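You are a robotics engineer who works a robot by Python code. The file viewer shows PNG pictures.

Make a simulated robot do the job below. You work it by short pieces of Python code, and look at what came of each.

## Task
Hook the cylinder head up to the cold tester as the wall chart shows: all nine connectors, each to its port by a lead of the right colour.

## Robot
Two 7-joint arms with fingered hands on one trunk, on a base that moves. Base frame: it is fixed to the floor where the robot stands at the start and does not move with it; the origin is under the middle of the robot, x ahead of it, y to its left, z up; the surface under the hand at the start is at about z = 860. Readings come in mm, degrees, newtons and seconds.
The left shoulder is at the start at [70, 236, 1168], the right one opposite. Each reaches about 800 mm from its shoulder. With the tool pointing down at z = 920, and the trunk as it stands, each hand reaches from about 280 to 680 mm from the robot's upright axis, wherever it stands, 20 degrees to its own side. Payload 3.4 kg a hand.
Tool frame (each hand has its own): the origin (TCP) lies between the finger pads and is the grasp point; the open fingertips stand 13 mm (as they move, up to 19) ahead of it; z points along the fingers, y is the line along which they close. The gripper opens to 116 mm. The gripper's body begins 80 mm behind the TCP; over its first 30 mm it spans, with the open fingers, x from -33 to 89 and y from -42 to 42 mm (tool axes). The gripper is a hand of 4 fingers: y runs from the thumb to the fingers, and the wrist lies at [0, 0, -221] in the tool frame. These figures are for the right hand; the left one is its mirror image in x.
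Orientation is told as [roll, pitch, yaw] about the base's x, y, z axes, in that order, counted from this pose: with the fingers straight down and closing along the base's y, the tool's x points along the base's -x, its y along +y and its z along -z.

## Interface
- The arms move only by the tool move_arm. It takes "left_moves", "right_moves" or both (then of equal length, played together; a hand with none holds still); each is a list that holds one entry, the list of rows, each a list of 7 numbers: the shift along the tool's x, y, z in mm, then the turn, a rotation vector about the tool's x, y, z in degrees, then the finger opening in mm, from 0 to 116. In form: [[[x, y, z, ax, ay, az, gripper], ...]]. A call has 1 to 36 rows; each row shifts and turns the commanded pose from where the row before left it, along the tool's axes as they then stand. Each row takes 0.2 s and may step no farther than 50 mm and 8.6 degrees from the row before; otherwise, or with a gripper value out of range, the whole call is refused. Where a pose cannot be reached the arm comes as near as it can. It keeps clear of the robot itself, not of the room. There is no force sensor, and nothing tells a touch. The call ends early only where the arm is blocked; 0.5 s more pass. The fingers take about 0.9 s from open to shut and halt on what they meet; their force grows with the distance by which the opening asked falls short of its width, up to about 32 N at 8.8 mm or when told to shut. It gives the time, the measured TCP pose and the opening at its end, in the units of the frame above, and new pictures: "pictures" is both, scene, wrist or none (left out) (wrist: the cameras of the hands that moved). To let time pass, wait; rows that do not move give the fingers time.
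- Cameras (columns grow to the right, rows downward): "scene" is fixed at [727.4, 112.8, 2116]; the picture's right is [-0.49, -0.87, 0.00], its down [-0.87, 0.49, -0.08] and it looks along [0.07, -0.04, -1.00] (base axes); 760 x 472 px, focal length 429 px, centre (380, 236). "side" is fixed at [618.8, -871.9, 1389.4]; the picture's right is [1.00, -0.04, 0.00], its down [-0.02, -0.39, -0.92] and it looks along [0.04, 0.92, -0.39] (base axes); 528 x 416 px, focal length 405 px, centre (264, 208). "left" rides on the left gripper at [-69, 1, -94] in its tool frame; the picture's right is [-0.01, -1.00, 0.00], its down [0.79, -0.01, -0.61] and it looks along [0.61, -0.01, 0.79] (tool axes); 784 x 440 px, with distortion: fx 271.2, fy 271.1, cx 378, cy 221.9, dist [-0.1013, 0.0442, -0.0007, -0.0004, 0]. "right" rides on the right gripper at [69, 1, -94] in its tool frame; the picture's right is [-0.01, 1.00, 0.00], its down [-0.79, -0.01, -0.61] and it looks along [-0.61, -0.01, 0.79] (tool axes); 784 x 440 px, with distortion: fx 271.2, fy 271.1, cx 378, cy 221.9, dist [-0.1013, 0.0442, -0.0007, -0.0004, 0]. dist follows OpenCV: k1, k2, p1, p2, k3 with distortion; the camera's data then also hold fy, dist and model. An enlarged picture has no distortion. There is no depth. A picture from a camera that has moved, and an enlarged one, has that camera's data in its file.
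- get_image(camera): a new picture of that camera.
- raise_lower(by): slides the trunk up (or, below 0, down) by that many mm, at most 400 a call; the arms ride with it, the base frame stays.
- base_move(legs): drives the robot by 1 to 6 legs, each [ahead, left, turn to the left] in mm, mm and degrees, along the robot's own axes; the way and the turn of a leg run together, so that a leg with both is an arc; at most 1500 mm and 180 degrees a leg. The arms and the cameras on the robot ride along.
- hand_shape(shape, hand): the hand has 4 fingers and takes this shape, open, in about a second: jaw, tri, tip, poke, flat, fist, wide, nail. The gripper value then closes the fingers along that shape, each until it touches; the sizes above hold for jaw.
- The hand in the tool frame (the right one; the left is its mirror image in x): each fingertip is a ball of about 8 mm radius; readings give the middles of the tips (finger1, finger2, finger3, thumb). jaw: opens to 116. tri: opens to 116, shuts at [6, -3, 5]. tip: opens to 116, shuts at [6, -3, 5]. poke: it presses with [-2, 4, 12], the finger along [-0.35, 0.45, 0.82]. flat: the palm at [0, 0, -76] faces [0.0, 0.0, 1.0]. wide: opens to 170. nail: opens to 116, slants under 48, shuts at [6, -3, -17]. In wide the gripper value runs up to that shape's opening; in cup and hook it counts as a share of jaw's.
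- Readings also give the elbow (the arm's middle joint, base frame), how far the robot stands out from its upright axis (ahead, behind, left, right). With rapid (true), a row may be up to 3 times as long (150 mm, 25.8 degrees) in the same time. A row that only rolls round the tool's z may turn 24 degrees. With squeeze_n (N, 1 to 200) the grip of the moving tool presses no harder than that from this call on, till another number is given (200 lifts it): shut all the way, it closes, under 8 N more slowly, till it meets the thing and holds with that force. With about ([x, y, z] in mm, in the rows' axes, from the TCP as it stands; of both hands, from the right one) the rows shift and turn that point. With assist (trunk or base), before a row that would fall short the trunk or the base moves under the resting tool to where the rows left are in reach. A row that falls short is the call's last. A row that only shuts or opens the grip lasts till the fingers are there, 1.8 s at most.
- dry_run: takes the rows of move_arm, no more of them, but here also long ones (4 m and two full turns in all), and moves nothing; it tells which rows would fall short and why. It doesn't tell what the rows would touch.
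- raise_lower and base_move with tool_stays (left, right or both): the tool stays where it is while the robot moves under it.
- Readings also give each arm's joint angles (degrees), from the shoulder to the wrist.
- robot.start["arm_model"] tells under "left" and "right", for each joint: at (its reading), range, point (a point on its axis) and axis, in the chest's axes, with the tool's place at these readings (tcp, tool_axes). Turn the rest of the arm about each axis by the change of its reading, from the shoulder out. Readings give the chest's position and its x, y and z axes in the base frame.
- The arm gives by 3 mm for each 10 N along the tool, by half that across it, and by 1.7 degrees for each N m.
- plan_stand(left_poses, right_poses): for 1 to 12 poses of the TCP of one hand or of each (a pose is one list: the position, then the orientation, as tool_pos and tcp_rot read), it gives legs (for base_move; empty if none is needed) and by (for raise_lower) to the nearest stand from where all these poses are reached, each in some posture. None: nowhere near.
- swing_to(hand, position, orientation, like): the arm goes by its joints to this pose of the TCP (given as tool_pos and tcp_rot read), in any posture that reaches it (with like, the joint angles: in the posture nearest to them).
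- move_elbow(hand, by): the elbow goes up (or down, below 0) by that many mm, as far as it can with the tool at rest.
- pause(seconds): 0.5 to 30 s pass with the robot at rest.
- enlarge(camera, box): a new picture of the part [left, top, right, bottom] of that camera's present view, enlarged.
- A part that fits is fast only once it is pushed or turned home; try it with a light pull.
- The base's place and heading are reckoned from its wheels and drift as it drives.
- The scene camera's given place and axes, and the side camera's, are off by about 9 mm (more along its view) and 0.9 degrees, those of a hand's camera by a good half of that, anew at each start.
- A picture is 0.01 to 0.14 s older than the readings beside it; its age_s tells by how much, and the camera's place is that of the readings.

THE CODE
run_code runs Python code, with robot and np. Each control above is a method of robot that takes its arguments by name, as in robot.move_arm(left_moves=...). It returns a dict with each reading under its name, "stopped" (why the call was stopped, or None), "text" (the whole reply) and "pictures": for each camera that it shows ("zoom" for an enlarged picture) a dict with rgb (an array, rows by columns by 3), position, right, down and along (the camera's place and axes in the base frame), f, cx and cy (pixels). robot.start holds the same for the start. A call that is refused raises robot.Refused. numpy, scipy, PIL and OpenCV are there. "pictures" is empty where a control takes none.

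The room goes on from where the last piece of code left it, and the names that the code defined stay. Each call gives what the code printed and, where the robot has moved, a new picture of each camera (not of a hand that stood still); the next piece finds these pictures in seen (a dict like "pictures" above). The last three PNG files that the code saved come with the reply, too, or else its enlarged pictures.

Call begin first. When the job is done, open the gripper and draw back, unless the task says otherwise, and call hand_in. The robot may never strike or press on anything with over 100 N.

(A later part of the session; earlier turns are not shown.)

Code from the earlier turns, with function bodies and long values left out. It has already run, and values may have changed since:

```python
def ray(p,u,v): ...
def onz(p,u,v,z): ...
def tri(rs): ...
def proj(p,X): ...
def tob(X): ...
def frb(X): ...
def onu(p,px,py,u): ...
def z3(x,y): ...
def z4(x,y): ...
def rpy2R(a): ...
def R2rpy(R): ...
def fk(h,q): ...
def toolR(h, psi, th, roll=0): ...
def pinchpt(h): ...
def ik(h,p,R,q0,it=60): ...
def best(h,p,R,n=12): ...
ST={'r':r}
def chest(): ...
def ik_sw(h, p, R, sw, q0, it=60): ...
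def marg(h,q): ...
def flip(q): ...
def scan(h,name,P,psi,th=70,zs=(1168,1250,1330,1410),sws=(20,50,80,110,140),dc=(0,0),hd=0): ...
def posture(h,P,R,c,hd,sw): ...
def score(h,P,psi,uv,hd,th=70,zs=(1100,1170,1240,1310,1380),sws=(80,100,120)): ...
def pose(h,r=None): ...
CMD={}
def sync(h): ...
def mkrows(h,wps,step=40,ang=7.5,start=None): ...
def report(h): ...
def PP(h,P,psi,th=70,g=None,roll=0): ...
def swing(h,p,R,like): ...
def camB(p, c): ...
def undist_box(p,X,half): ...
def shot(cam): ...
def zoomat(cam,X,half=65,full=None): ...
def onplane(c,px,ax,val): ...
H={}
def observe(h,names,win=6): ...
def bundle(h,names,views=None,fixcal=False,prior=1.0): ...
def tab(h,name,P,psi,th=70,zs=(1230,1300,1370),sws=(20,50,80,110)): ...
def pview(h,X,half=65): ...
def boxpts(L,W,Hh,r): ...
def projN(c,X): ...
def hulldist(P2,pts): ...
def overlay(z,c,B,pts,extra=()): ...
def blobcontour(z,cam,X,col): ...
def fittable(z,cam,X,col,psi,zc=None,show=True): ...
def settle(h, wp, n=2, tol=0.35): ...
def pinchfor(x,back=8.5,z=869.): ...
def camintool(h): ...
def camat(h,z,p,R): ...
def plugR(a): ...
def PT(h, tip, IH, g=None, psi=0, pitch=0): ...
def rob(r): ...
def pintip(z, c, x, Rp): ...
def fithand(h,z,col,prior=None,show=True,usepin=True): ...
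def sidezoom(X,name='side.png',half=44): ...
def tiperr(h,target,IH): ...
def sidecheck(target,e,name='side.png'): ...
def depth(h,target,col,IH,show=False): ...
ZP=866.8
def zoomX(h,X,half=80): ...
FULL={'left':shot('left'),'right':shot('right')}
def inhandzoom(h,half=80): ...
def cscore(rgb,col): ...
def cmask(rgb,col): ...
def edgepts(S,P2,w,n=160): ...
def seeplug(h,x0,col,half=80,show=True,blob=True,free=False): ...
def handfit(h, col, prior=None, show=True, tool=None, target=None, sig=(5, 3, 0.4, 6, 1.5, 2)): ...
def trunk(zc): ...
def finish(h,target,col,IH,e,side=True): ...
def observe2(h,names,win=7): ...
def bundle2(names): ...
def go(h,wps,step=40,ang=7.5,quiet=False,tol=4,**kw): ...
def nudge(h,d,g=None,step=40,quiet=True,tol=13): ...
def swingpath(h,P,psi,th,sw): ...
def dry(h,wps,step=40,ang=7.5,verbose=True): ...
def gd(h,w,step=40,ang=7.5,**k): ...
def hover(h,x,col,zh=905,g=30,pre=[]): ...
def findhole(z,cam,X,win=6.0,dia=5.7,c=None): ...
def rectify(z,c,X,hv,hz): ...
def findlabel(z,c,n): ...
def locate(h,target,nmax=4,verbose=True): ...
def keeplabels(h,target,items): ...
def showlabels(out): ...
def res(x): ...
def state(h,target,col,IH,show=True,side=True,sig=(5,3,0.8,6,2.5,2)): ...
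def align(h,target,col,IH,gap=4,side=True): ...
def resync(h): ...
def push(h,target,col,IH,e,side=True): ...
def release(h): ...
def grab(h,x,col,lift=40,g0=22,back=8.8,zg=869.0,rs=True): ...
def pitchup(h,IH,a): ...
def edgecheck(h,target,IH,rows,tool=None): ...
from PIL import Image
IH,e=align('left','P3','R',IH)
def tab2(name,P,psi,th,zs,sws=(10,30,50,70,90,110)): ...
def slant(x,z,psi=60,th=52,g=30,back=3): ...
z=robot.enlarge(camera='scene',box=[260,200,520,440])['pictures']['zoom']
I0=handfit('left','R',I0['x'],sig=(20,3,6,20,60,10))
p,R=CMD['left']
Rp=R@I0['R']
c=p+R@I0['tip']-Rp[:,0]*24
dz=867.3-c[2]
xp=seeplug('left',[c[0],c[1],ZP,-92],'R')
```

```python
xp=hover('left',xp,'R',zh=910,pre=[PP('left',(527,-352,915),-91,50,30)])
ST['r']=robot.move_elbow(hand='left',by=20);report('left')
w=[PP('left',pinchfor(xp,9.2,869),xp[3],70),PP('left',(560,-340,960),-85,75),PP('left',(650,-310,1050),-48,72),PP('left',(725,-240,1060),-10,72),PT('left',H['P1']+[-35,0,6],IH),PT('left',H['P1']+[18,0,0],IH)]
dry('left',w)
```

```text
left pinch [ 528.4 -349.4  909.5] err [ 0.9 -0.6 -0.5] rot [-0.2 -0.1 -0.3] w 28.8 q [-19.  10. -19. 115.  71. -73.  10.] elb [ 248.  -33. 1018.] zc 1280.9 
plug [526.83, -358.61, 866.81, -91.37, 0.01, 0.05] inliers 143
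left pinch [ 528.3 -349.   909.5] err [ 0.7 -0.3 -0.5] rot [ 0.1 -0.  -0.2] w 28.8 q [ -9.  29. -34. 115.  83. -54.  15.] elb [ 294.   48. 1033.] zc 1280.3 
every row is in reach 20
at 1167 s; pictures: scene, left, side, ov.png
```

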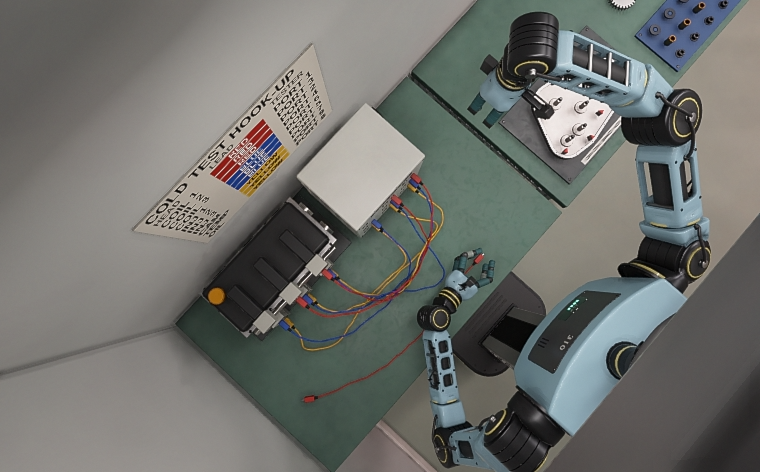

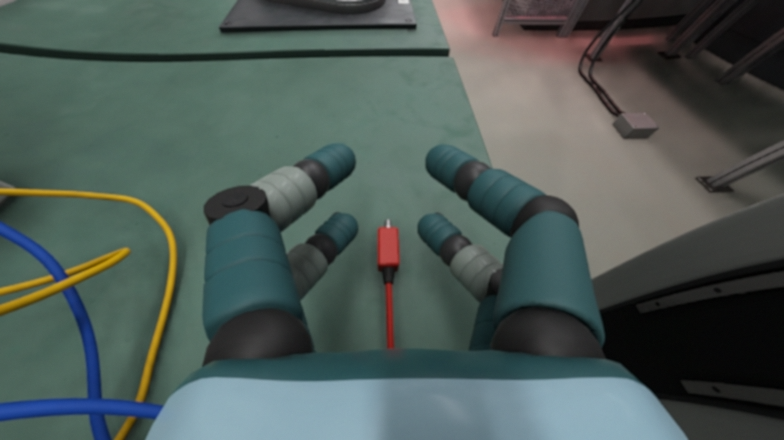

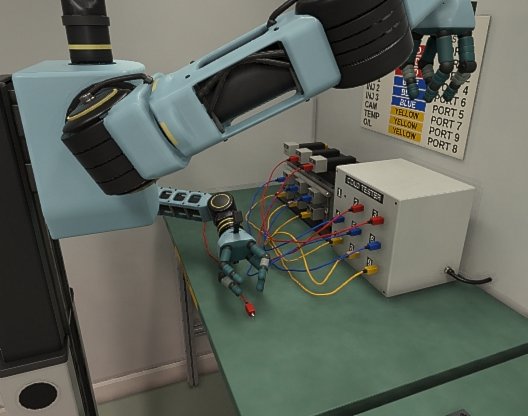

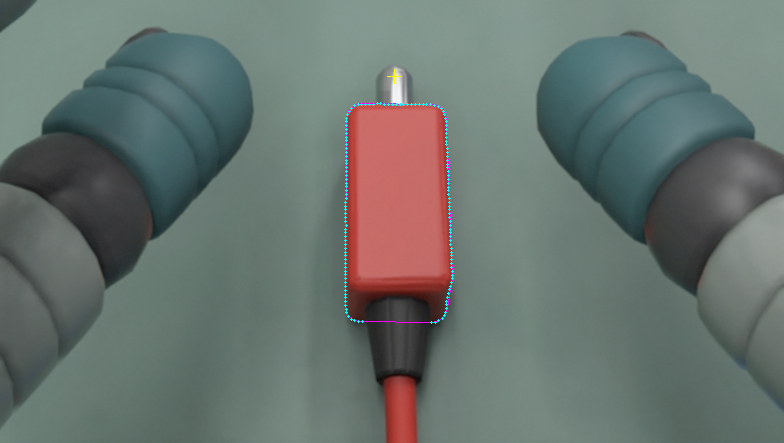

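```python
IH=grab('left',xp,'R',40,back=9.2)
```

```text
resync [ 0.6 -0.2 -0. ] [0.6 0.9 0.8] [ 0.1 -0.1 -0.3]
plug [527.39, -358.77, 866.8, -91.25, 0.02, 0.05] inliers 141
plug [527.48, -358.98, 866.81, -91.61, 0.05, 0.08] inliers 139
left pinch [ 526.9 -349.2  868. ] err [-0.8  0.6 -1. ] rot [ 0.   0.1 -0.2] w 21.3 q [-10.  27. -35. 107.  86. -53.   6.] elb [ 295.   37. 1029.] zc 1280.3 
[[-19.2, 10.6, 5.0], [19.3, 13.0, 6.0], [19.2, -12.6, 5.1], [-18.8, -10.0, 4.5]] 4.4
again [[-19.0, 3.2, 1.1], [19.9, 12.2, 4.0], [18.9, -11.4, 3.6], [-18.9, -6.7, 0.9]] 10.4
inhand [7.63, 1.6, -2.41, -0.8, -0.07, -0.3] tip [31.63, 1.26, -2.44] cost 6.0 [107]
at 1183 s; pictures: scene, left, side, ov.png
```

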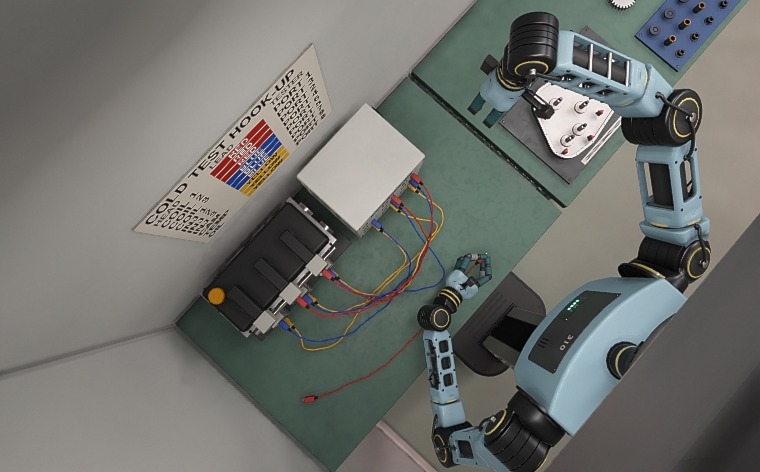

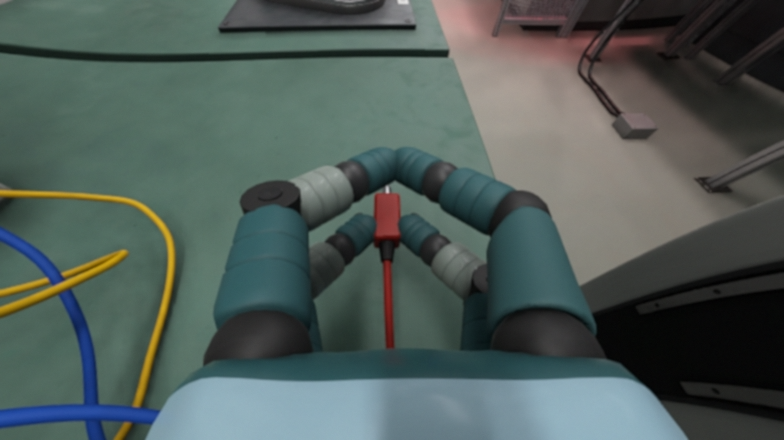

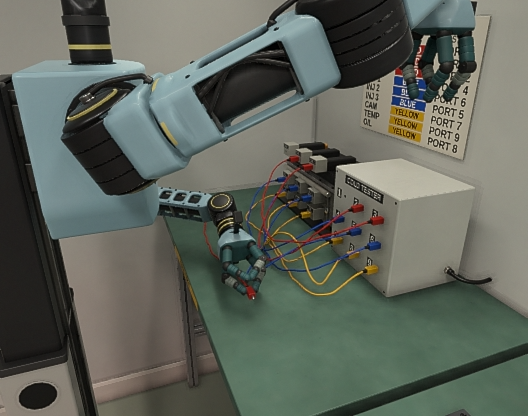

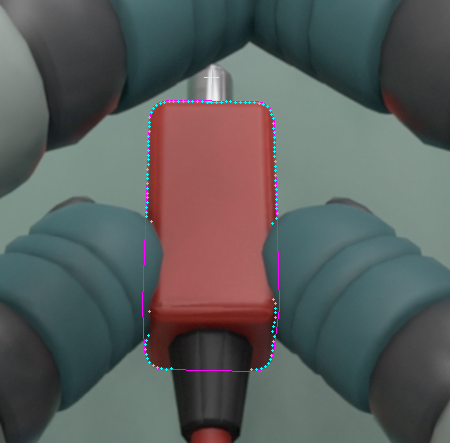

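```python
gd('left',[PP('left',(565,-320,980),-84,72),PP('left',(655,-270,1065),-46,70),PP('left',(725,-230,1065),-10,70),PT('left',H['P1']+[-35,0,6],IH)],step=22,ang=5)
print(dry('left',[PT('left',H['P1']+[20,0,0],IH)],step=8))
IH,e=align('left','P1','R',IH)
p,R=pose('left');print([(p+R@np.array(f)).round(1) for f in ST['r']['left_fingertips']], p+R@IH['tip'])
sidecheck('P1',e)
```

```text
left pinch [ 753.9 -225.8 1040.5] err [-0.5  0.2 -1.1] rot [-0.4 -0.  -0. ] w 10.4 q [-10.  -8. -28. 126. -38. -53. 113.] elb [ 289. -124. 1011.] zc 1280.2 
every row is in reach 7
True
inhand [6.43, 1.84, -0.57, -1.95, 2.53, -0.97] tip [30.39, 1.02, 0.48] cost 20.1 [94, 42]
   tip-hole [-34.57, -0.17, 8.13] yaw -1.2 pitch 2.6 lag [-1.7 -0.2  0.8]
inhand [6.49, 1.79, -0.65, -1.96, 2.59, -1.44] tip [30.45, 0.97, 0.43] cost 18.4 [95, 38]
   tip-hole [-11.07, 0.45, 0.06] yaw -0.2 pitch -0.0 lag [-1.6 -0.8  0.6]
inhand [6.38, 1.79, -0.59, -2.0, 3.53, -1.32] tip [30.32, 0.96, 0.88] cost 22.0 [95, 38]
   tip-hole [-5.14, -0.65, 0.48] yaw -0.2 pitch 0.9 lag [-0.5 -0.2  0.7]
left pinch [ 784.8 -226.4 1034.2] err [-0.3  0.4 -0.7] rot [ 0.   0.2 -0.4] w 10.4 q [ -2.  -7. -27. 119. -35. -58. 115.] elb [ 328. -123. 1011.] zc 1280.3 
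[array([ 795.8, -223. , 1070.8]), array([ 783.2, -214.3, 1033.8]), array([ 783.9, -237.9, 1034.9]), array([ 795.9, -232.9, 1070.8])] [ 815.1 -224.6 1033.7]
at 1202 s; pictures: scene, left, side, ov.png, side.png
```

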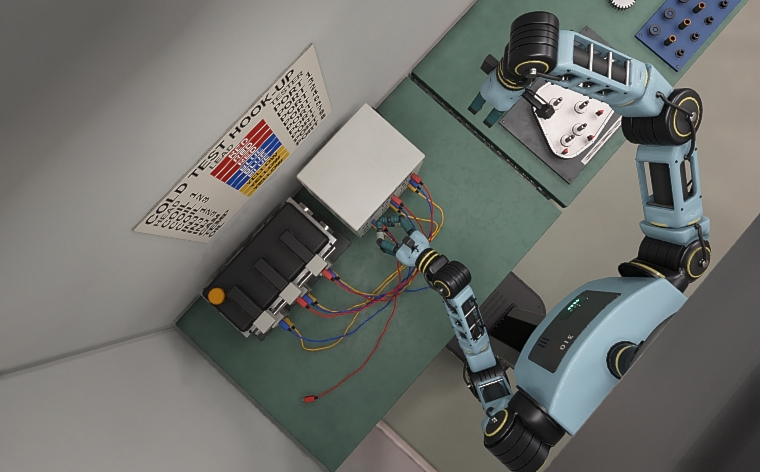

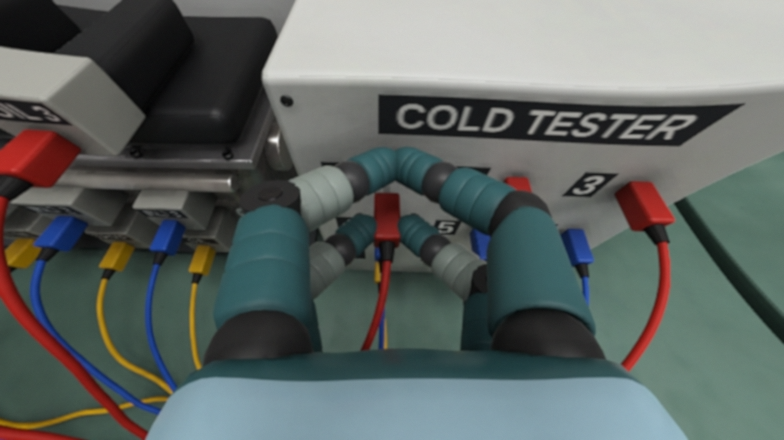

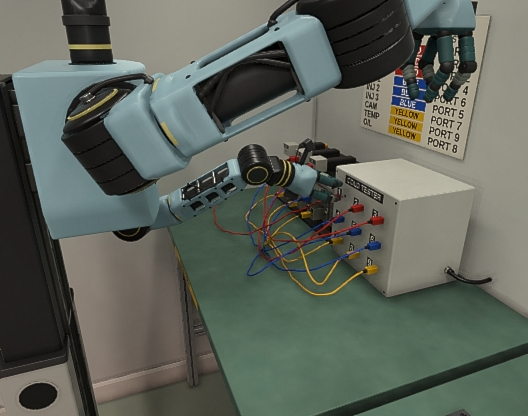

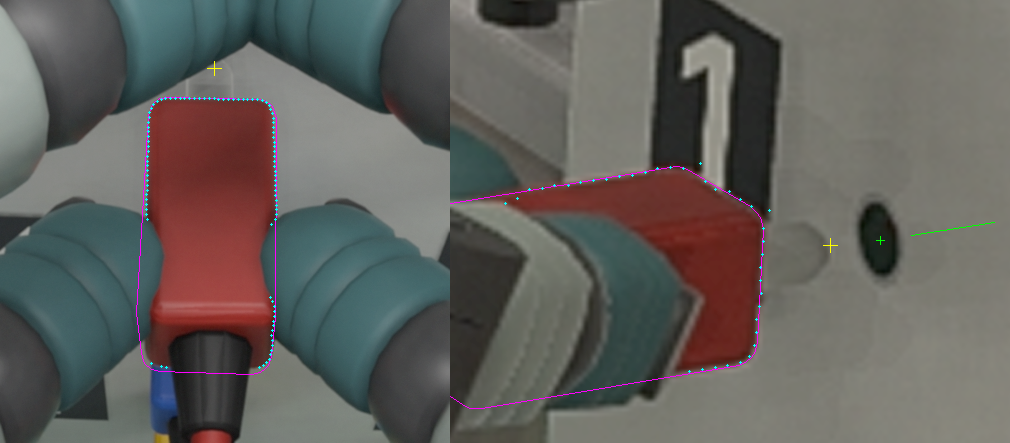

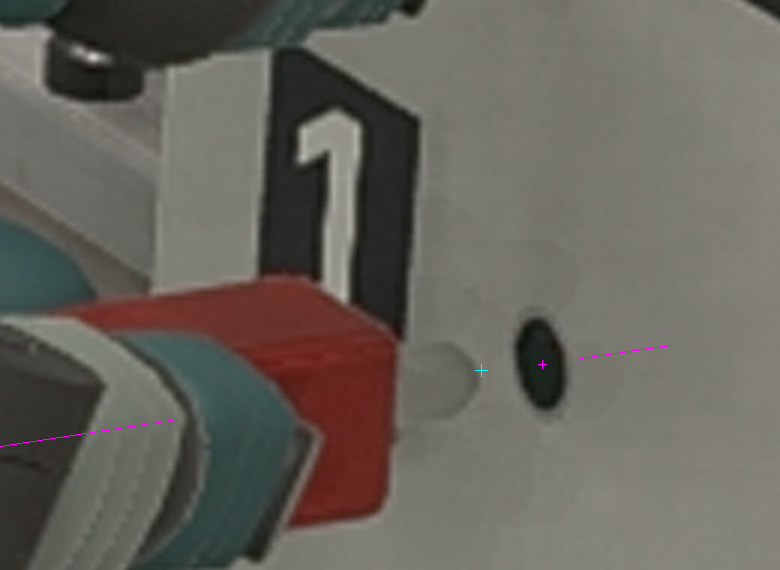

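```python
nudge('left',[-8,0,0])
ST['r']=robot.move_elbow(hand='left',by=20);report('left')
pitchup('left',IH,4.0)
IH,e=state('left','P1','R',IH)
d=np.array([-4,0,0.2])-e;print(d)
assert np.abs(d[1:]).max()<3 and 6<d[0]<12
nudge('left',d,tol=6)
IH,e=state('left','P1','R',IH);report('left')
p,R=pose('left');print([(p+R@np.array(f)).round(1) for f in ST['r']['left_fingertips']], p+R@IH['tip'])
sidecheck('P1',e)
```

```text
left pinch [ 776.6 -226.3 1035.1] err [-0.5  0.6  0.2] rot [ 0.   0.1 -0.2] w 10.4 q [ 14.  17. -44. 121. -28. -73. 140.] elb [ 398.  -11. 1028.] zc 1280.6 
inhand [6.5, 1.5, -0.64, 0.99, 2.73, 0.44] tip [30.46, 1.91, 0.5] cost 23.1 [92, 45]
   tip-hole [-12.81, 0.33, 0.8] yaw 2.8 pitch 4.1 lag [-0.7 -0.2  0. ]
[ 8.8 -0.3 -0.6]
inhand [6.53, 1.55, -0.75, 0.82, 3.6, 0.74] tip [30.48, 1.89, 0.75] cost 20.9 [90, 45]
   tip-hole [-4.54, 0.19, 0.28] yaw 2.6 pitch 5.0 lag [-0.2 -0.4  0.2]
left pinch [ 785.3 -226.4 1031.7] err [-0.7  0.8 -0.6] rot [-0.2  0.2 -0.3] w 10.4 q [ 14.  18. -45. 119. -32. -69. 145.] elb [ 398.   -7. 1028.] zc 1280.6 
[array([ 793.7, -222.8, 1068.9]), array([ 783.7, -214.3, 1031.1]), array([ 784.3, -237.8, 1032.3]), array([ 793.7, -232.7, 1068.9])] [ 815.7 -223.6 1033.1]
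at 1213 s; pictures: scene, left, side, ov.png, side.png
```

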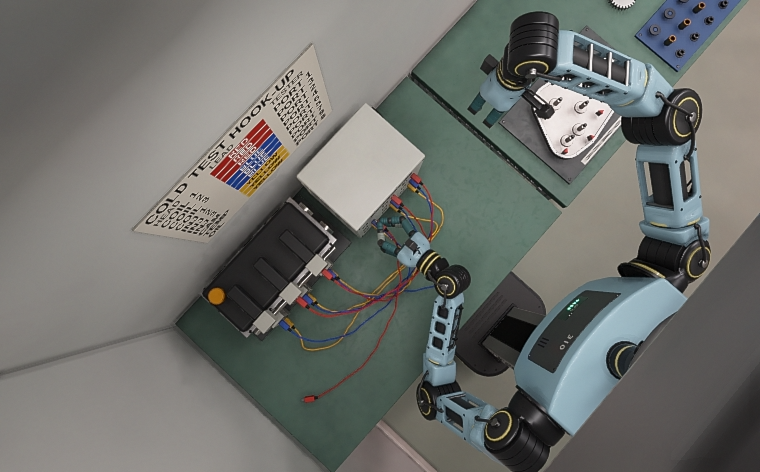

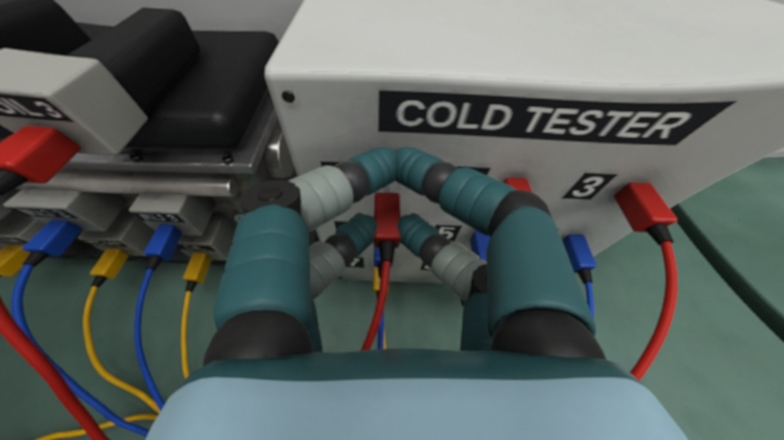

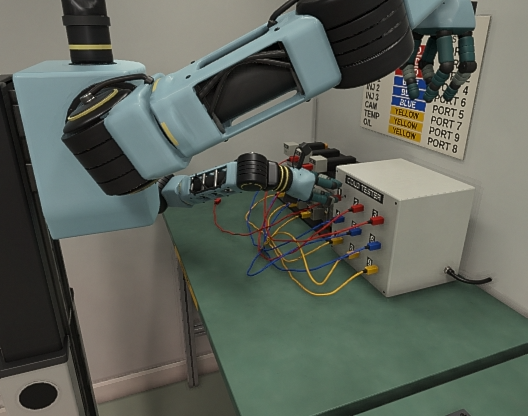

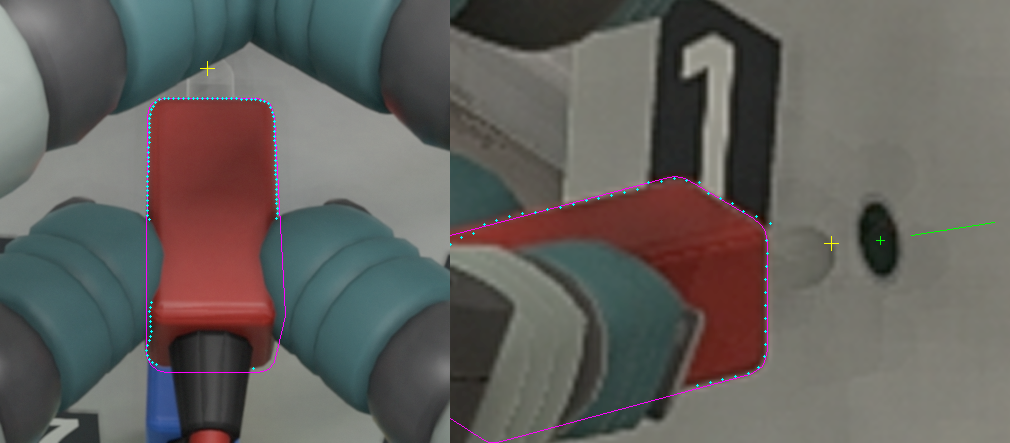

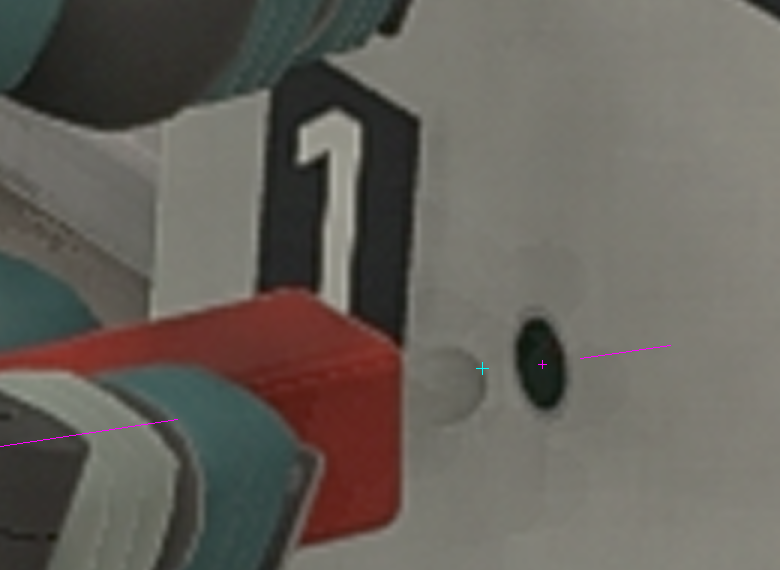

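```python
ok,IH2,e=finish('left','P1','R',IH,np.array([e[0],-0.2,-0.3]))
```

```text
inhand [6.54, 1.8, -0.73, 0.72, 3.47, 0.92] tip [30.49, 2.1, 0.72] cost 33.0 [101, 45]
   tip-hole [2.21, 0.54, 0.48] yaw 2.7 pitch 4.8 lag [ 1.1 -0.4  0.2]
inhand [5.72, 1.83, -0.62, 1.42, 2.41, 0.53] tip [29.69, 2.42, 0.39] cost 26.1 [95, 45]
   tip-hole [4.81, 0.5, 0.29] yaw 3.2 pitch 3.6 lag [ 3.7 -0.1  0.3]
inhand [5.7, 1.94, -0.86, 1.23, 1.28, 0.7] tip [29.69, 2.45, -0.32] cost 27.7 [101, 44]
   tip-hole [8.98, 0.58, 0.22] yaw 3.1 pitch 2.5 lag [ 3.5 -0.1 -0.1]
inhand [5.21, 1.84, -0.71, 1.11, -0.14, 0.74] tip [29.2, 2.3, -0.77] cost 24.6 [98, 44]
   tip-hole [9.81, 0.51, 0.09] yaw 2.9 pitch 1.1 lag [ 4.7 -0.2 -0.3]
inhand [6.39, 1.69, -0.68, 0.73, 1.73, 0.88] tip [30.38, 1.99, 0.04] cost 23.6 [95, 46]
   tip-hole [9.76, 0.76, 0.34] yaw 2.5 pitch 3.3 lag [-1.6 -0.8  0. ]
HOME
left pinch [ 743.  -226.9 1091.9] err [-0.3  0.2 -0.9] rot [-0.1 -0.  -0.2] w 26.8 q [ 14.  18. -46. 132. -31. -81. 138.] elb [ 397.   -8. 1024.] zc 1278.9
at 1238 s; pictures: scene, left, side, ov.png
```

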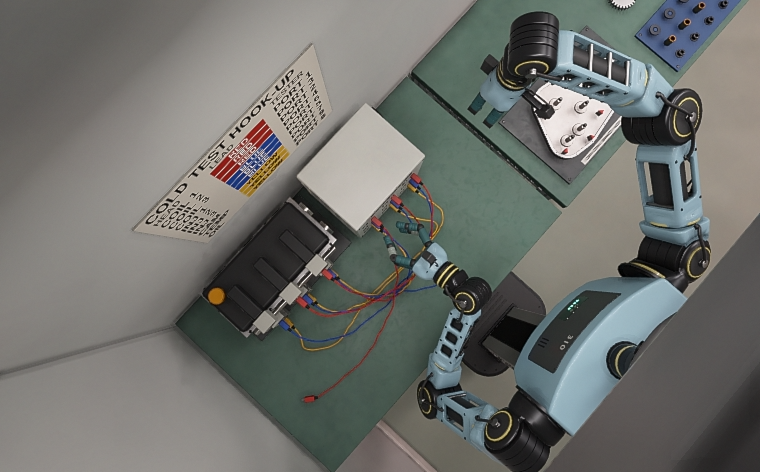

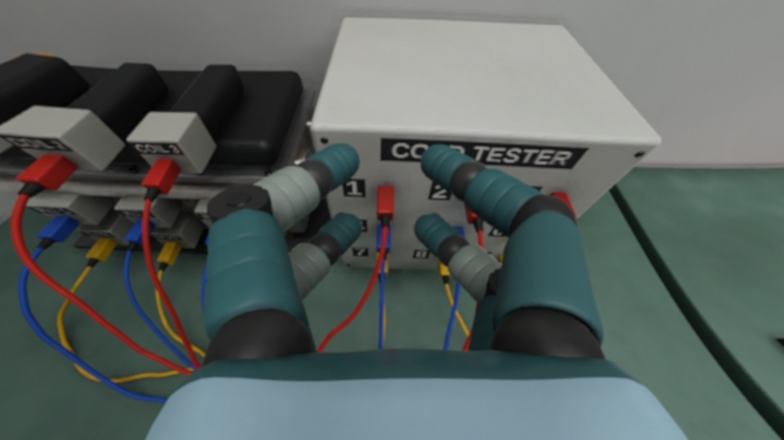

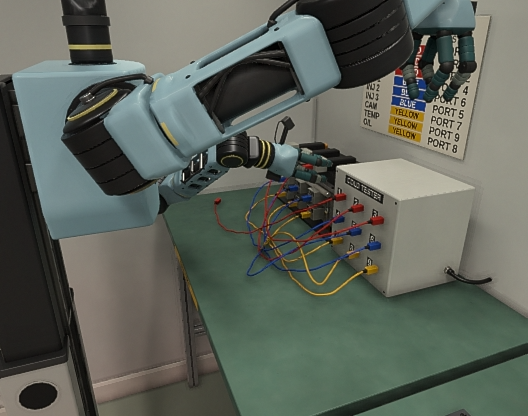

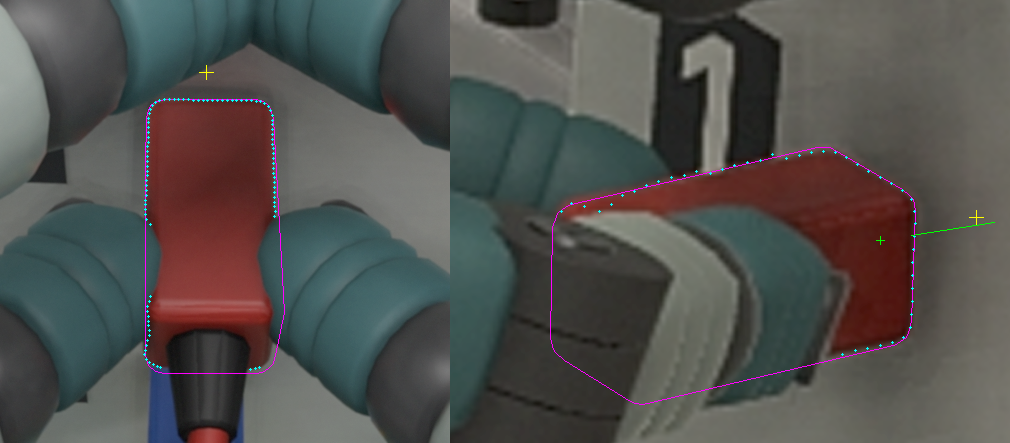

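```python
trunk(1385)
gd('left',[PP('left',(745,-100,1190),5,70,30),PP('left',(730,80,1170),28,66,30),PP('left',(715,210,1130),55,62,30)],step=35)
ST['r']=robot.move_elbow(hand='left',by=60);report('left')
p,R,q=swingpath('left',(715,210,1110),55,62,105)
```

```text
left pinch [ 743.3 -226.5 1196.8] err [ 0.   0.6 -2.1] rot [-0.1 -0.  -0.2] w 26.8 q [ 14.  18. -46. 132. -31. -81. 138.] elb [ 400.   -9. 1132.] zc 1384.8 
right pinch [ 790.4 -515.6 1413.1] err [ 0.8 -1.7 -1.7] rot [-0.1 -0.1 -0.1] w 13.9 q [118.  29. -88.  62. -75. 115. 126.] elb [ 536. -652. 1505.] zc 1384.8 
left pinch [ 714.4  210.4 1128.9] err [-0.6  0.5 -1.1] rot [-0.3 -0.  -0.1] w 30.1 q [ -8.  38.   8. 119. -14. -81. 152.] elb [ 311.   97. 1174.] zc 1385.3 
left pinch [ 715.7  211.4 1128.4] err [ 0.7  1.4 -1.6] rot [-0.2 -0.1  0. ] w 30.1 q [ -9.  55.   0. 119.  -5. -83. 168.] elb [ 315.  153. 1227.] zc 1386.1 
[ -9.1  55.1   0.4 118.7  -5.4 -83.3 167.6] -> [  92.    81.6 -121.6  116.2   12.8  -80.2 -155.3]
[ 715.6  215.6 1149.8] [ 315.2  153.8 1227.3] [ 602.7   56.  1253.8] [0.51, 0.72, -0.47]
[ 753.1  161.5 1153.5] [ 348.4  158.5 1238.8] [ 619.    19.4 1257.6] [0.61, 0.64, -0.47]
[ 775.4  122.4 1157.3] [ 374.9  163.4 1256.7] [ 627.7   -6.9 1259.6] [0.67, 0.58, -0.46]
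[ 785.8  101.7 1158.6] [ 393.6  168.7 1278.8] [ 631.3  -21.1 1258.8] [0.7, 0.55, -0.45]
[ 787.3   99.9 1157.1] [ 404.1  174.4 1302.7] [ 631.6  -22.9 1255.7] [0.7, 0.55, -0.45]
[ 781.2  115.  1153.6] [ 406.5  180.3 1326.2] [ 629.5  -13.4 1251.1] [0.69, 0.58, -0.44]
[ 767.6  143.  1148.3] [ 401.6  186.2 1347. ] [ 624.8    4.8 1246. ] [0.64, 0.62, -0.44]
[ 746.3  178.  1140.7] [ 390.8  191.7 1363.3] [ 616.9   28.5 1240.3] [0.58, 0.68, -0.45]
[ 717.6  213.7 1129.1] [ 375.8  196.5 1373.6] [ 605.5   53.6 1233.1] [0.51, 0.72, -0.47]
at 1245 s; pictures: scene, right, left, side
```

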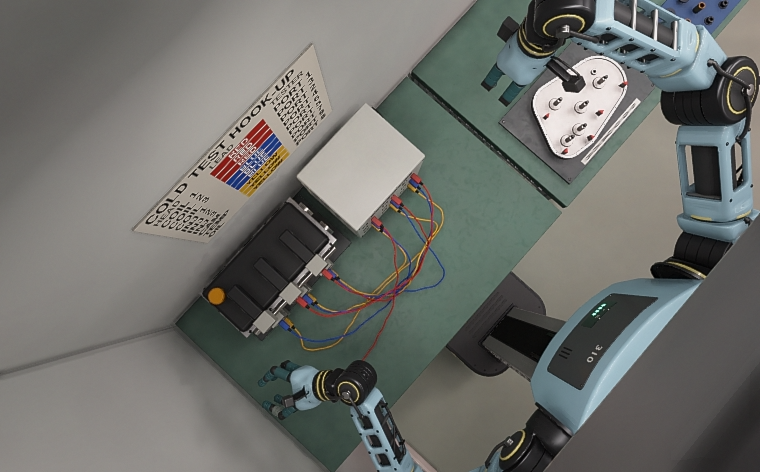

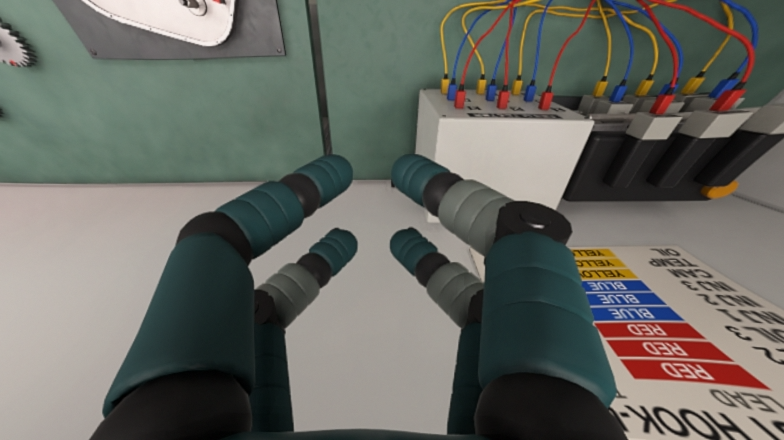

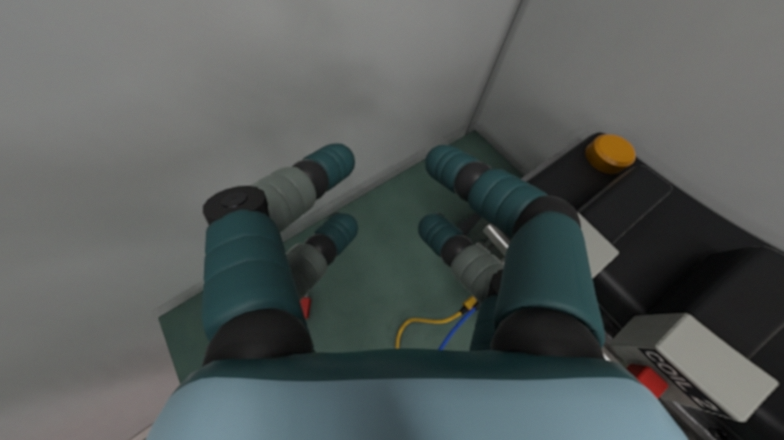

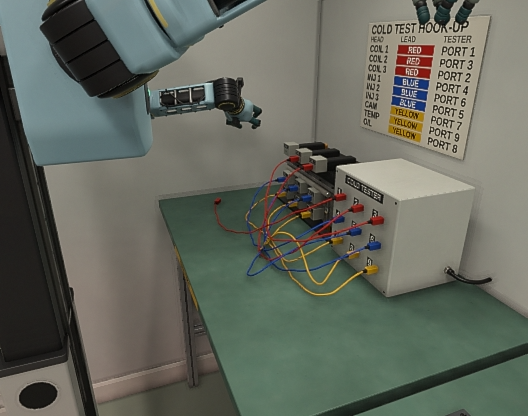

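```python
ST['r']=robot.move_elbow(hand='left',by=-50);report('left')
gd('left',[PP('left',(675,245,1040),68,66,30)],step=25)
p,R,q=swingpath('left',(675,245,1040),68,66,85)
```

```text
left pinch [ 715.7  210.9 1128.5] err [ 0.7  1.  -1.5] rot [-0.4  0.  -0.2] w 30.1 q [ -8.  42.   6. 119. -12. -82. 156.] elb [ 313.  114. 1184.] zc 1386.0 
left pinch [ 676.8  245.2 1038. ] err [ 1.8  0.2 -2. ] rot [-0.1 -0.  -0.4] w 30.1 q [ -9.  18.  12. 106. -40. -68. 158.] elb [ 302.   15. 1127.] zc 1386.0 
[ -9.1  17.5  12.5 105.6 -40.  -68.3 158.2] -> [   3.6   67.   -33.9  105.3   -7.1  -88.  -159.3]
[ 675.8  249.8 1060.7] [ 298.7   16.9 1126.1] [ 599.1   62.7 1150.9] [0.35, 0.85, -0.41]
[ 701.2  233.6 1070.8] [ 307.6   41.7 1135.5] [ 611.3   52.2 1160.4] [0.41, 0.82, -0.4]
[ 718.9  219.  1076.3] [ 316.    65.4 1147.6] [ 619.4   42.8 1166.2] [0.45, 0.8, -0.41]
[ 729.   207.9 1077.6] [ 323.5   87.8 1162.1] [ 623.8   35.7 1168.6] [0.48, 0.78, -0.41]
[ 731.8  201.9 1075.2] [ 330.1  108.7 1179. ] [ 624.8   31.7 1167.9] [0.48, 0.77, -0.42]
[ 727.6  202.5 1070.6] [ 335.4  128.  1198.1] [ 622.7   31.7 1164.7] [0.47, 0.77, -0.43]
[ 716.8  210.3 1065.1] [ 339.4  145.5 1219.1] [ 617.8   36.4 1160. ] [0.45, 0.79, -0.43]
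[ 699.5  225.6 1060.8] [ 342.   161.  1241.9] [ 610.4   45.9 1154.5] [0.4, 0.81, -0.42]
[ 676.2  247.9 1059.4] [ 342.9  174.4 1266.2] [ 600.4   60.4 1149.5] [0.34, 0.85, -0.41]
at 1247 s; pictures: scene, left, side
```

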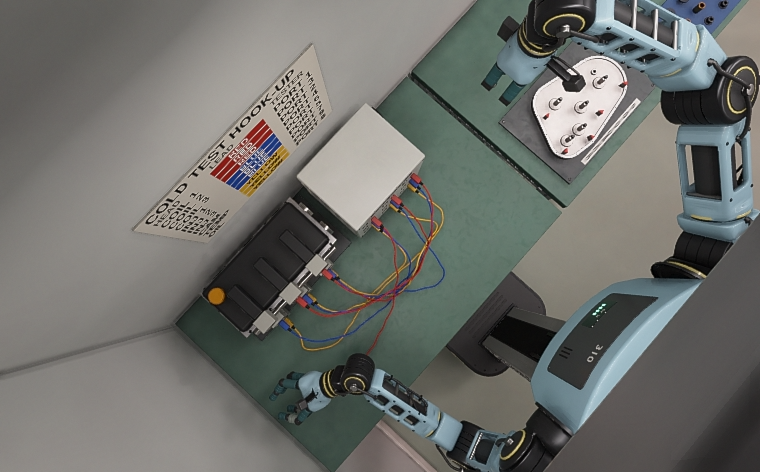

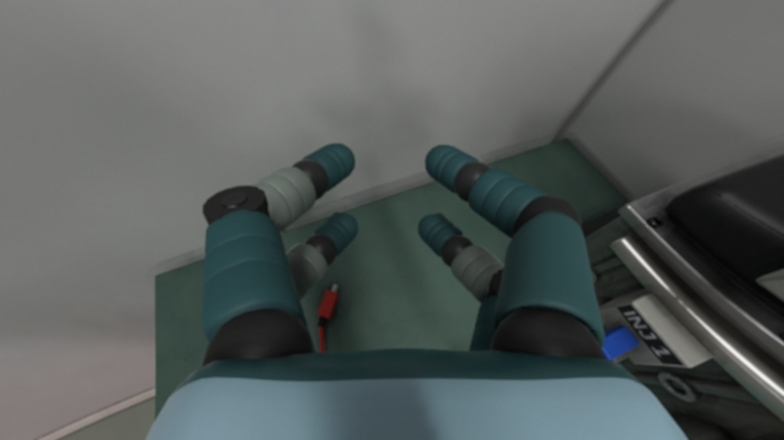

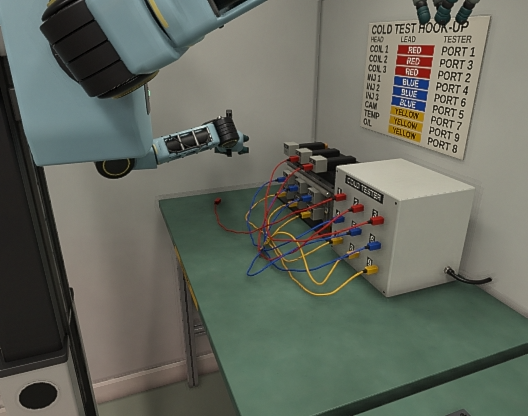

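```python
swing('left',p,R,q)
ST['r']=robot.move_elbow(hand='left',by=60);report('left')
c=camat('left',FULL['left'],*pose('left'))
xp=seeplug('left',[612,255,ZP,52],'R')
xp=hover('left',xp,'R',zh=912,pre=[PP('left',(630,245,970),60,70,30)])
```

```text
left pinch [ 674.2  244.5 1038.7] err [-0.8 -0.5 -1.3] rot [ 0.1 -0.1  0.1] w 30.1 q [   5.   69.  -36.  106.   -6.  -88. -157.] elb [ 345.  177. 1275.] zc 1386.1 
left pinch [ 674.5  244.8 1038.7] err [-0.5 -0.3 -1.3] rot [ 0.2 -0.1  0. ] w 30.1 q [  51.   76.  -91.  106.    6.  -88. -144.] elb [ 384.  185. 1328.] zc 1385.9 
plug [619.18, 261.67, 866.81, 51.24, 0.02, -0.21] inliers 143
left pinch [612.6 254.7 911.6] err [-1.2 -0.4 -0.4] rot [0.  0.2 0. ] w 30.1 q [  34.   70. -103.   91.  -22.  -76. -120.] elb [ 375.  175. 1283.] zc 1385.9 
plug [621.93, 262.56, 866.85, 51.36, 0.02, 0.51] inliers 143
at 1256 s; pictures: scene, left, side, ov.png
```

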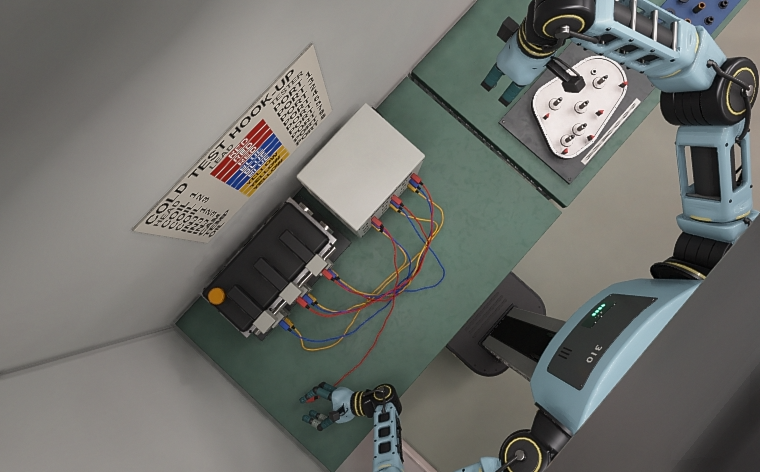

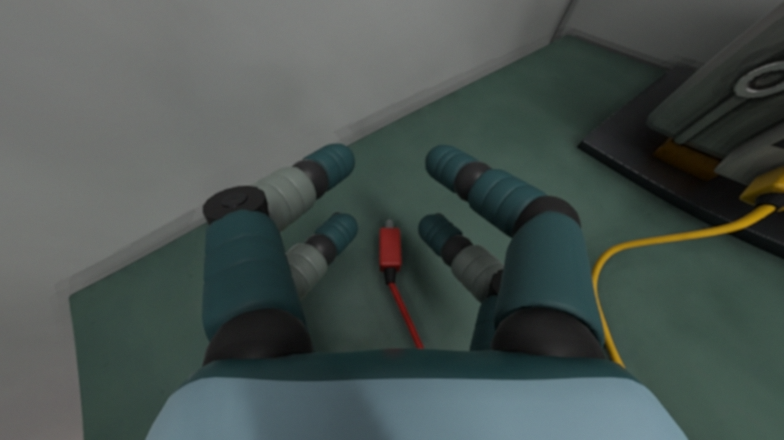

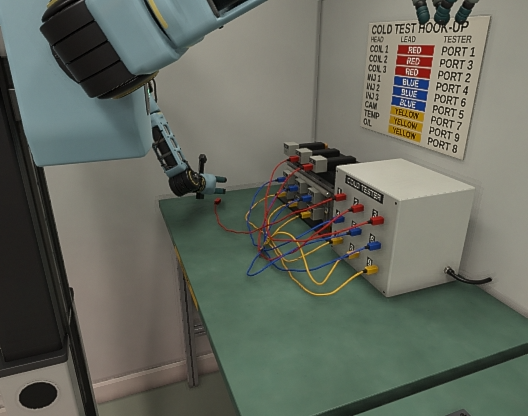

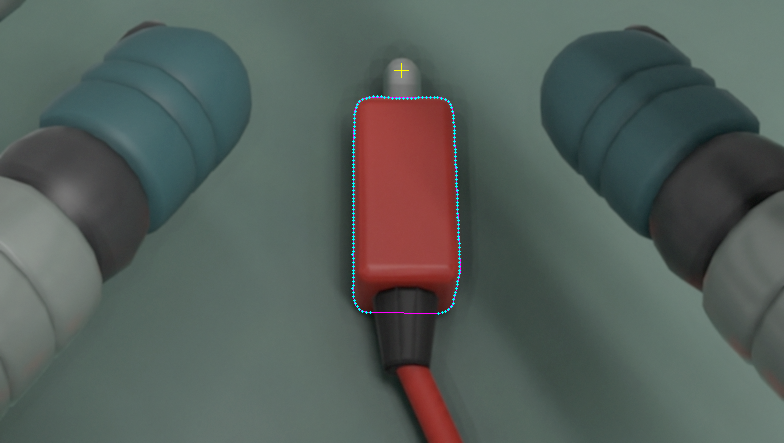

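```python
IH=grab('left',xp,'R',30,back=9.2)
```

```text
resync [ 0.1  0.  -0.1] [0.3 0.4 0.6] [-0.1  0.3 -0.1]
plug [620.94, 262.34, 866.82, 51.26, -0.03, -0.01] inliers 144
plug [620.21, 262.38, 866.75, 51.18, -0.07, 0.03] inliers 128
left pinch [614.6 255.9 868.9] err [ 0.2  0.8 -0.1] rot [-0.1  0.3  0.1] w 22.7 q [  33.   61. -105.   78.  -21.  -74. -115.] elb [ 391.  155. 1249.] zc 1388.3 
[[-18.9, 5.1, 0.5], [19.0, 12.2, 4.4], [19.4, -10.3, 4.0], [-19.0, -6.3, 1.2]] 9.7
inhand [8.8, 2.3, -2.56, -0.9, -0.5, -0.34] tip [32.79, 1.92, -2.77] cost 8.1 [105]
at 1269 s; pictures: scene, left, side, ov.png
```

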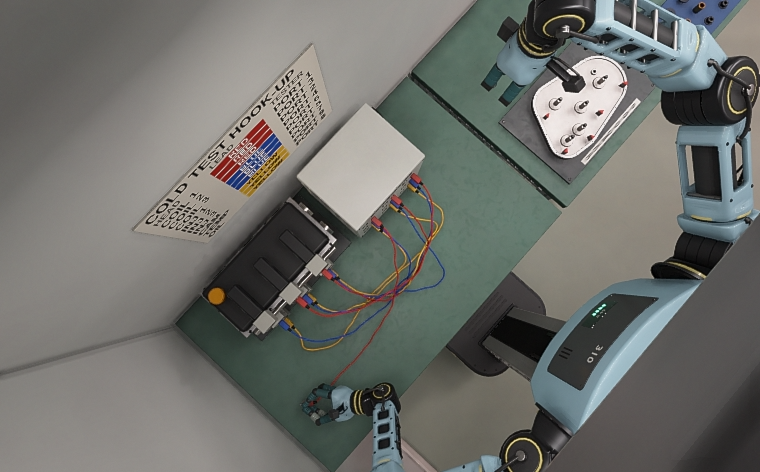

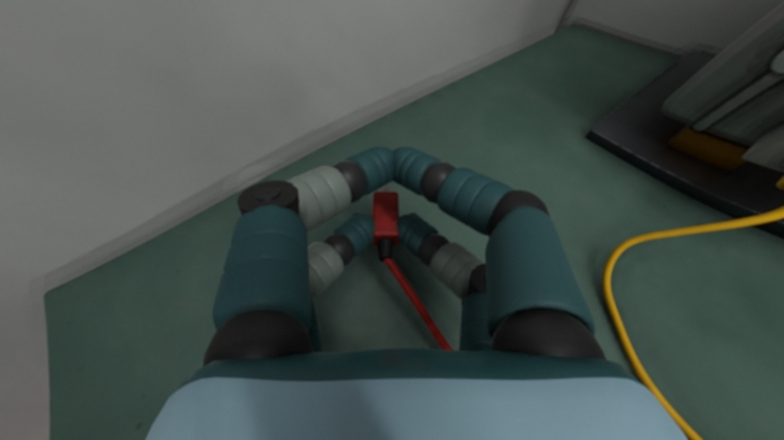

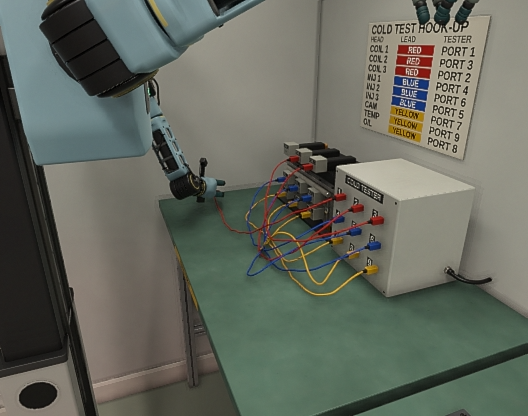

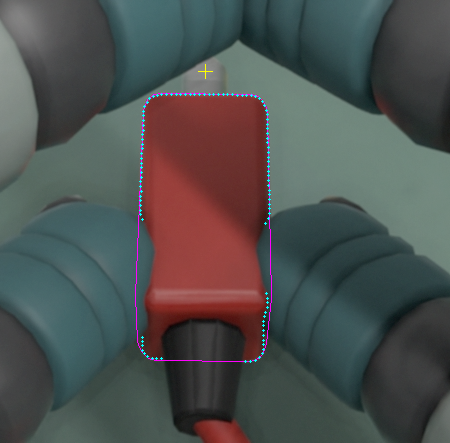

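```python
gd('left',[PP('left',(645,215,975),40,70),PP('left',(695,160,1060),15,70),PP('left',(735,138,1068),3,70),PT('left',H['C1']+[-35,0,5],IH)],step=22,ang=5)
print(dry('left',[PT('left',H['C1']+[20,0,0],IH)],step=8))
IH,e=align('left','C1','R',IH)
sidecheck('C1',e)
```

```text
left pinch [ 754.2  133.3 1065.1] err [ 0.1 -0.2  0.9] rot [-0.1 -0.1  0. ] w 9.8 q [  48.   90.  -92.  109.  -54.  -32. -130.] elb [ 333.  204. 1367.] zc 1388.3 
every row is in reach 7
True
inhand [8.21, 2.38, -1.66, -0.23, -1.48, -0.14] tip [32.21, 2.29, -2.28] cost 11.0 [103, 37]
   tip-hole [-35.51, -0.61, 4.68] yaw 0.8 pitch -0.9 lag [-0.1  1.   0.8]
inhand [7.63, 2.48, -1.77, -1.14, -0.31, -0.32] tip [31.62, 2.0, -1.9] cost 25.8 [96, 37]
   tip-hole [-11.46, 0.14, 0.06] yaw -0.9 pitch 1.0 lag [-0.2  0.5  1.1]
inhand [8.22, 2.45, -1.77, -0.92, -1.06, -0.49] tip [32.21, 2.07, -2.21] cost 13.7 [106, 37]
   tip-hole [-2.62, 0.12, 0.34] yaw -0.7 pitch 0.4 lag [-1.   0.5  0.6]
left pinch [ 788.4  134.9 1059.3] err [2.5 0.5 0.2] rot [ 0.  -0.   0.1] w 9.8 q [  48.   84.  -91.  102.  -55.  -29. -128.] elb [ 352.  197. 1352.] zc 1388.3
at 1274 s; pictures: scene, left, side, ov.png, side.png
```

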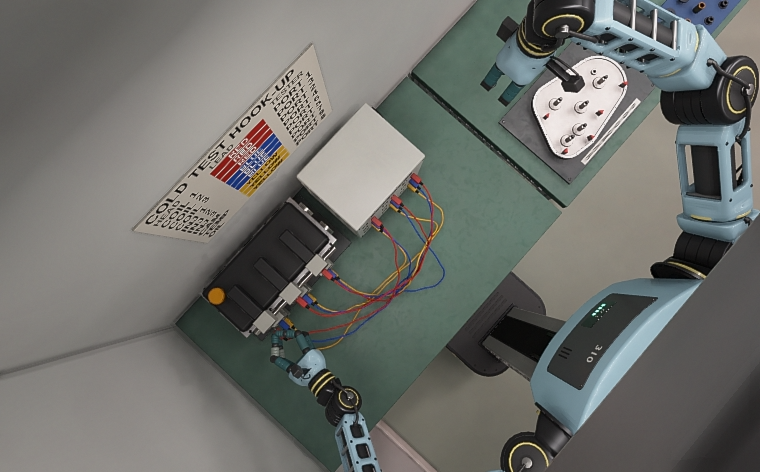

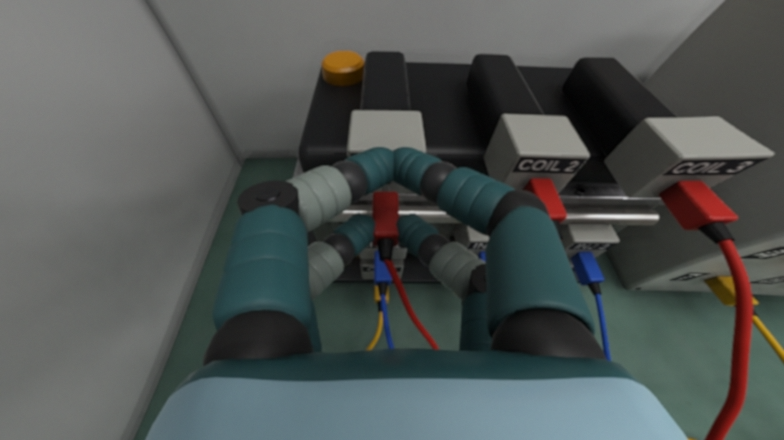

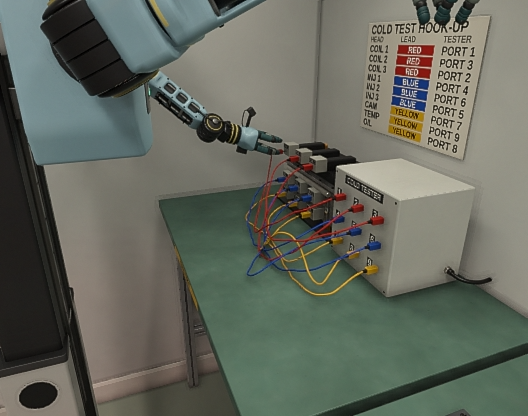

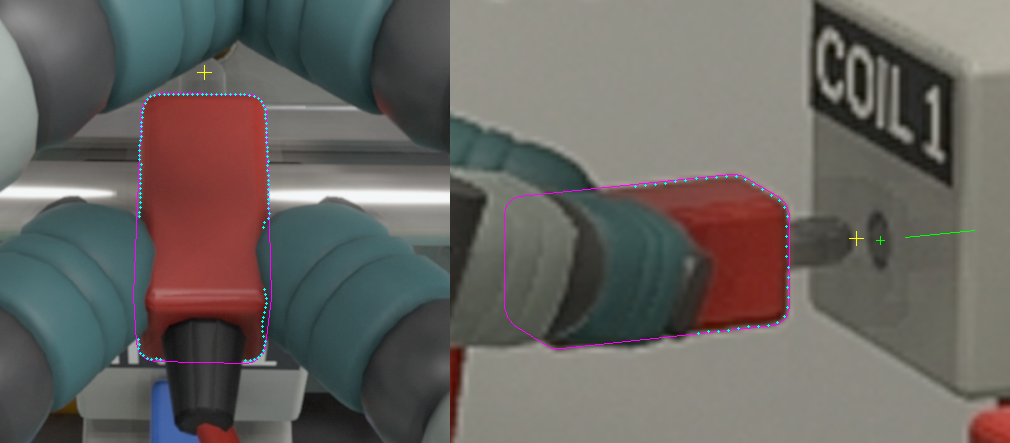

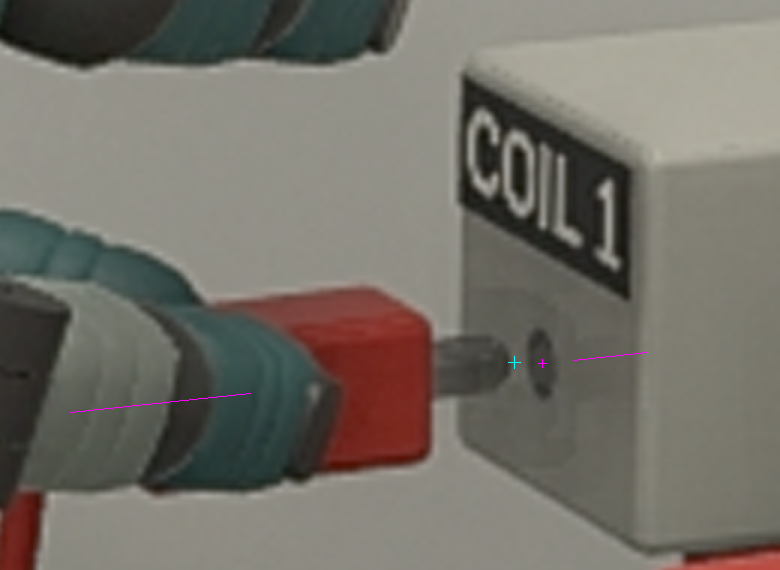

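```python
r_=edgecheck('left','C1',IH,[20])
IH,e=state('left','C1','R',IH)
if abs(e[1]-r_[0])<1.0:
    ok,IH2,e=finish('left','C1','R',IH,e)
```

```text
row 20 edges [20.8, -15.73] centre 2.54 tip rel. centre -2.42
inhand [8.22, 2.46, -1.75, -0.91, -1.23, -0.42] tip [32.21, 2.07, -2.27] cost 13.6 [106, 37]
   tip-hole [-2.61, 0.12, 0.29] yaw -0.7 pitch 0.2 lag [-1.   0.5  0.6]
at 1274 s; pictures: m.png, ov.png
```

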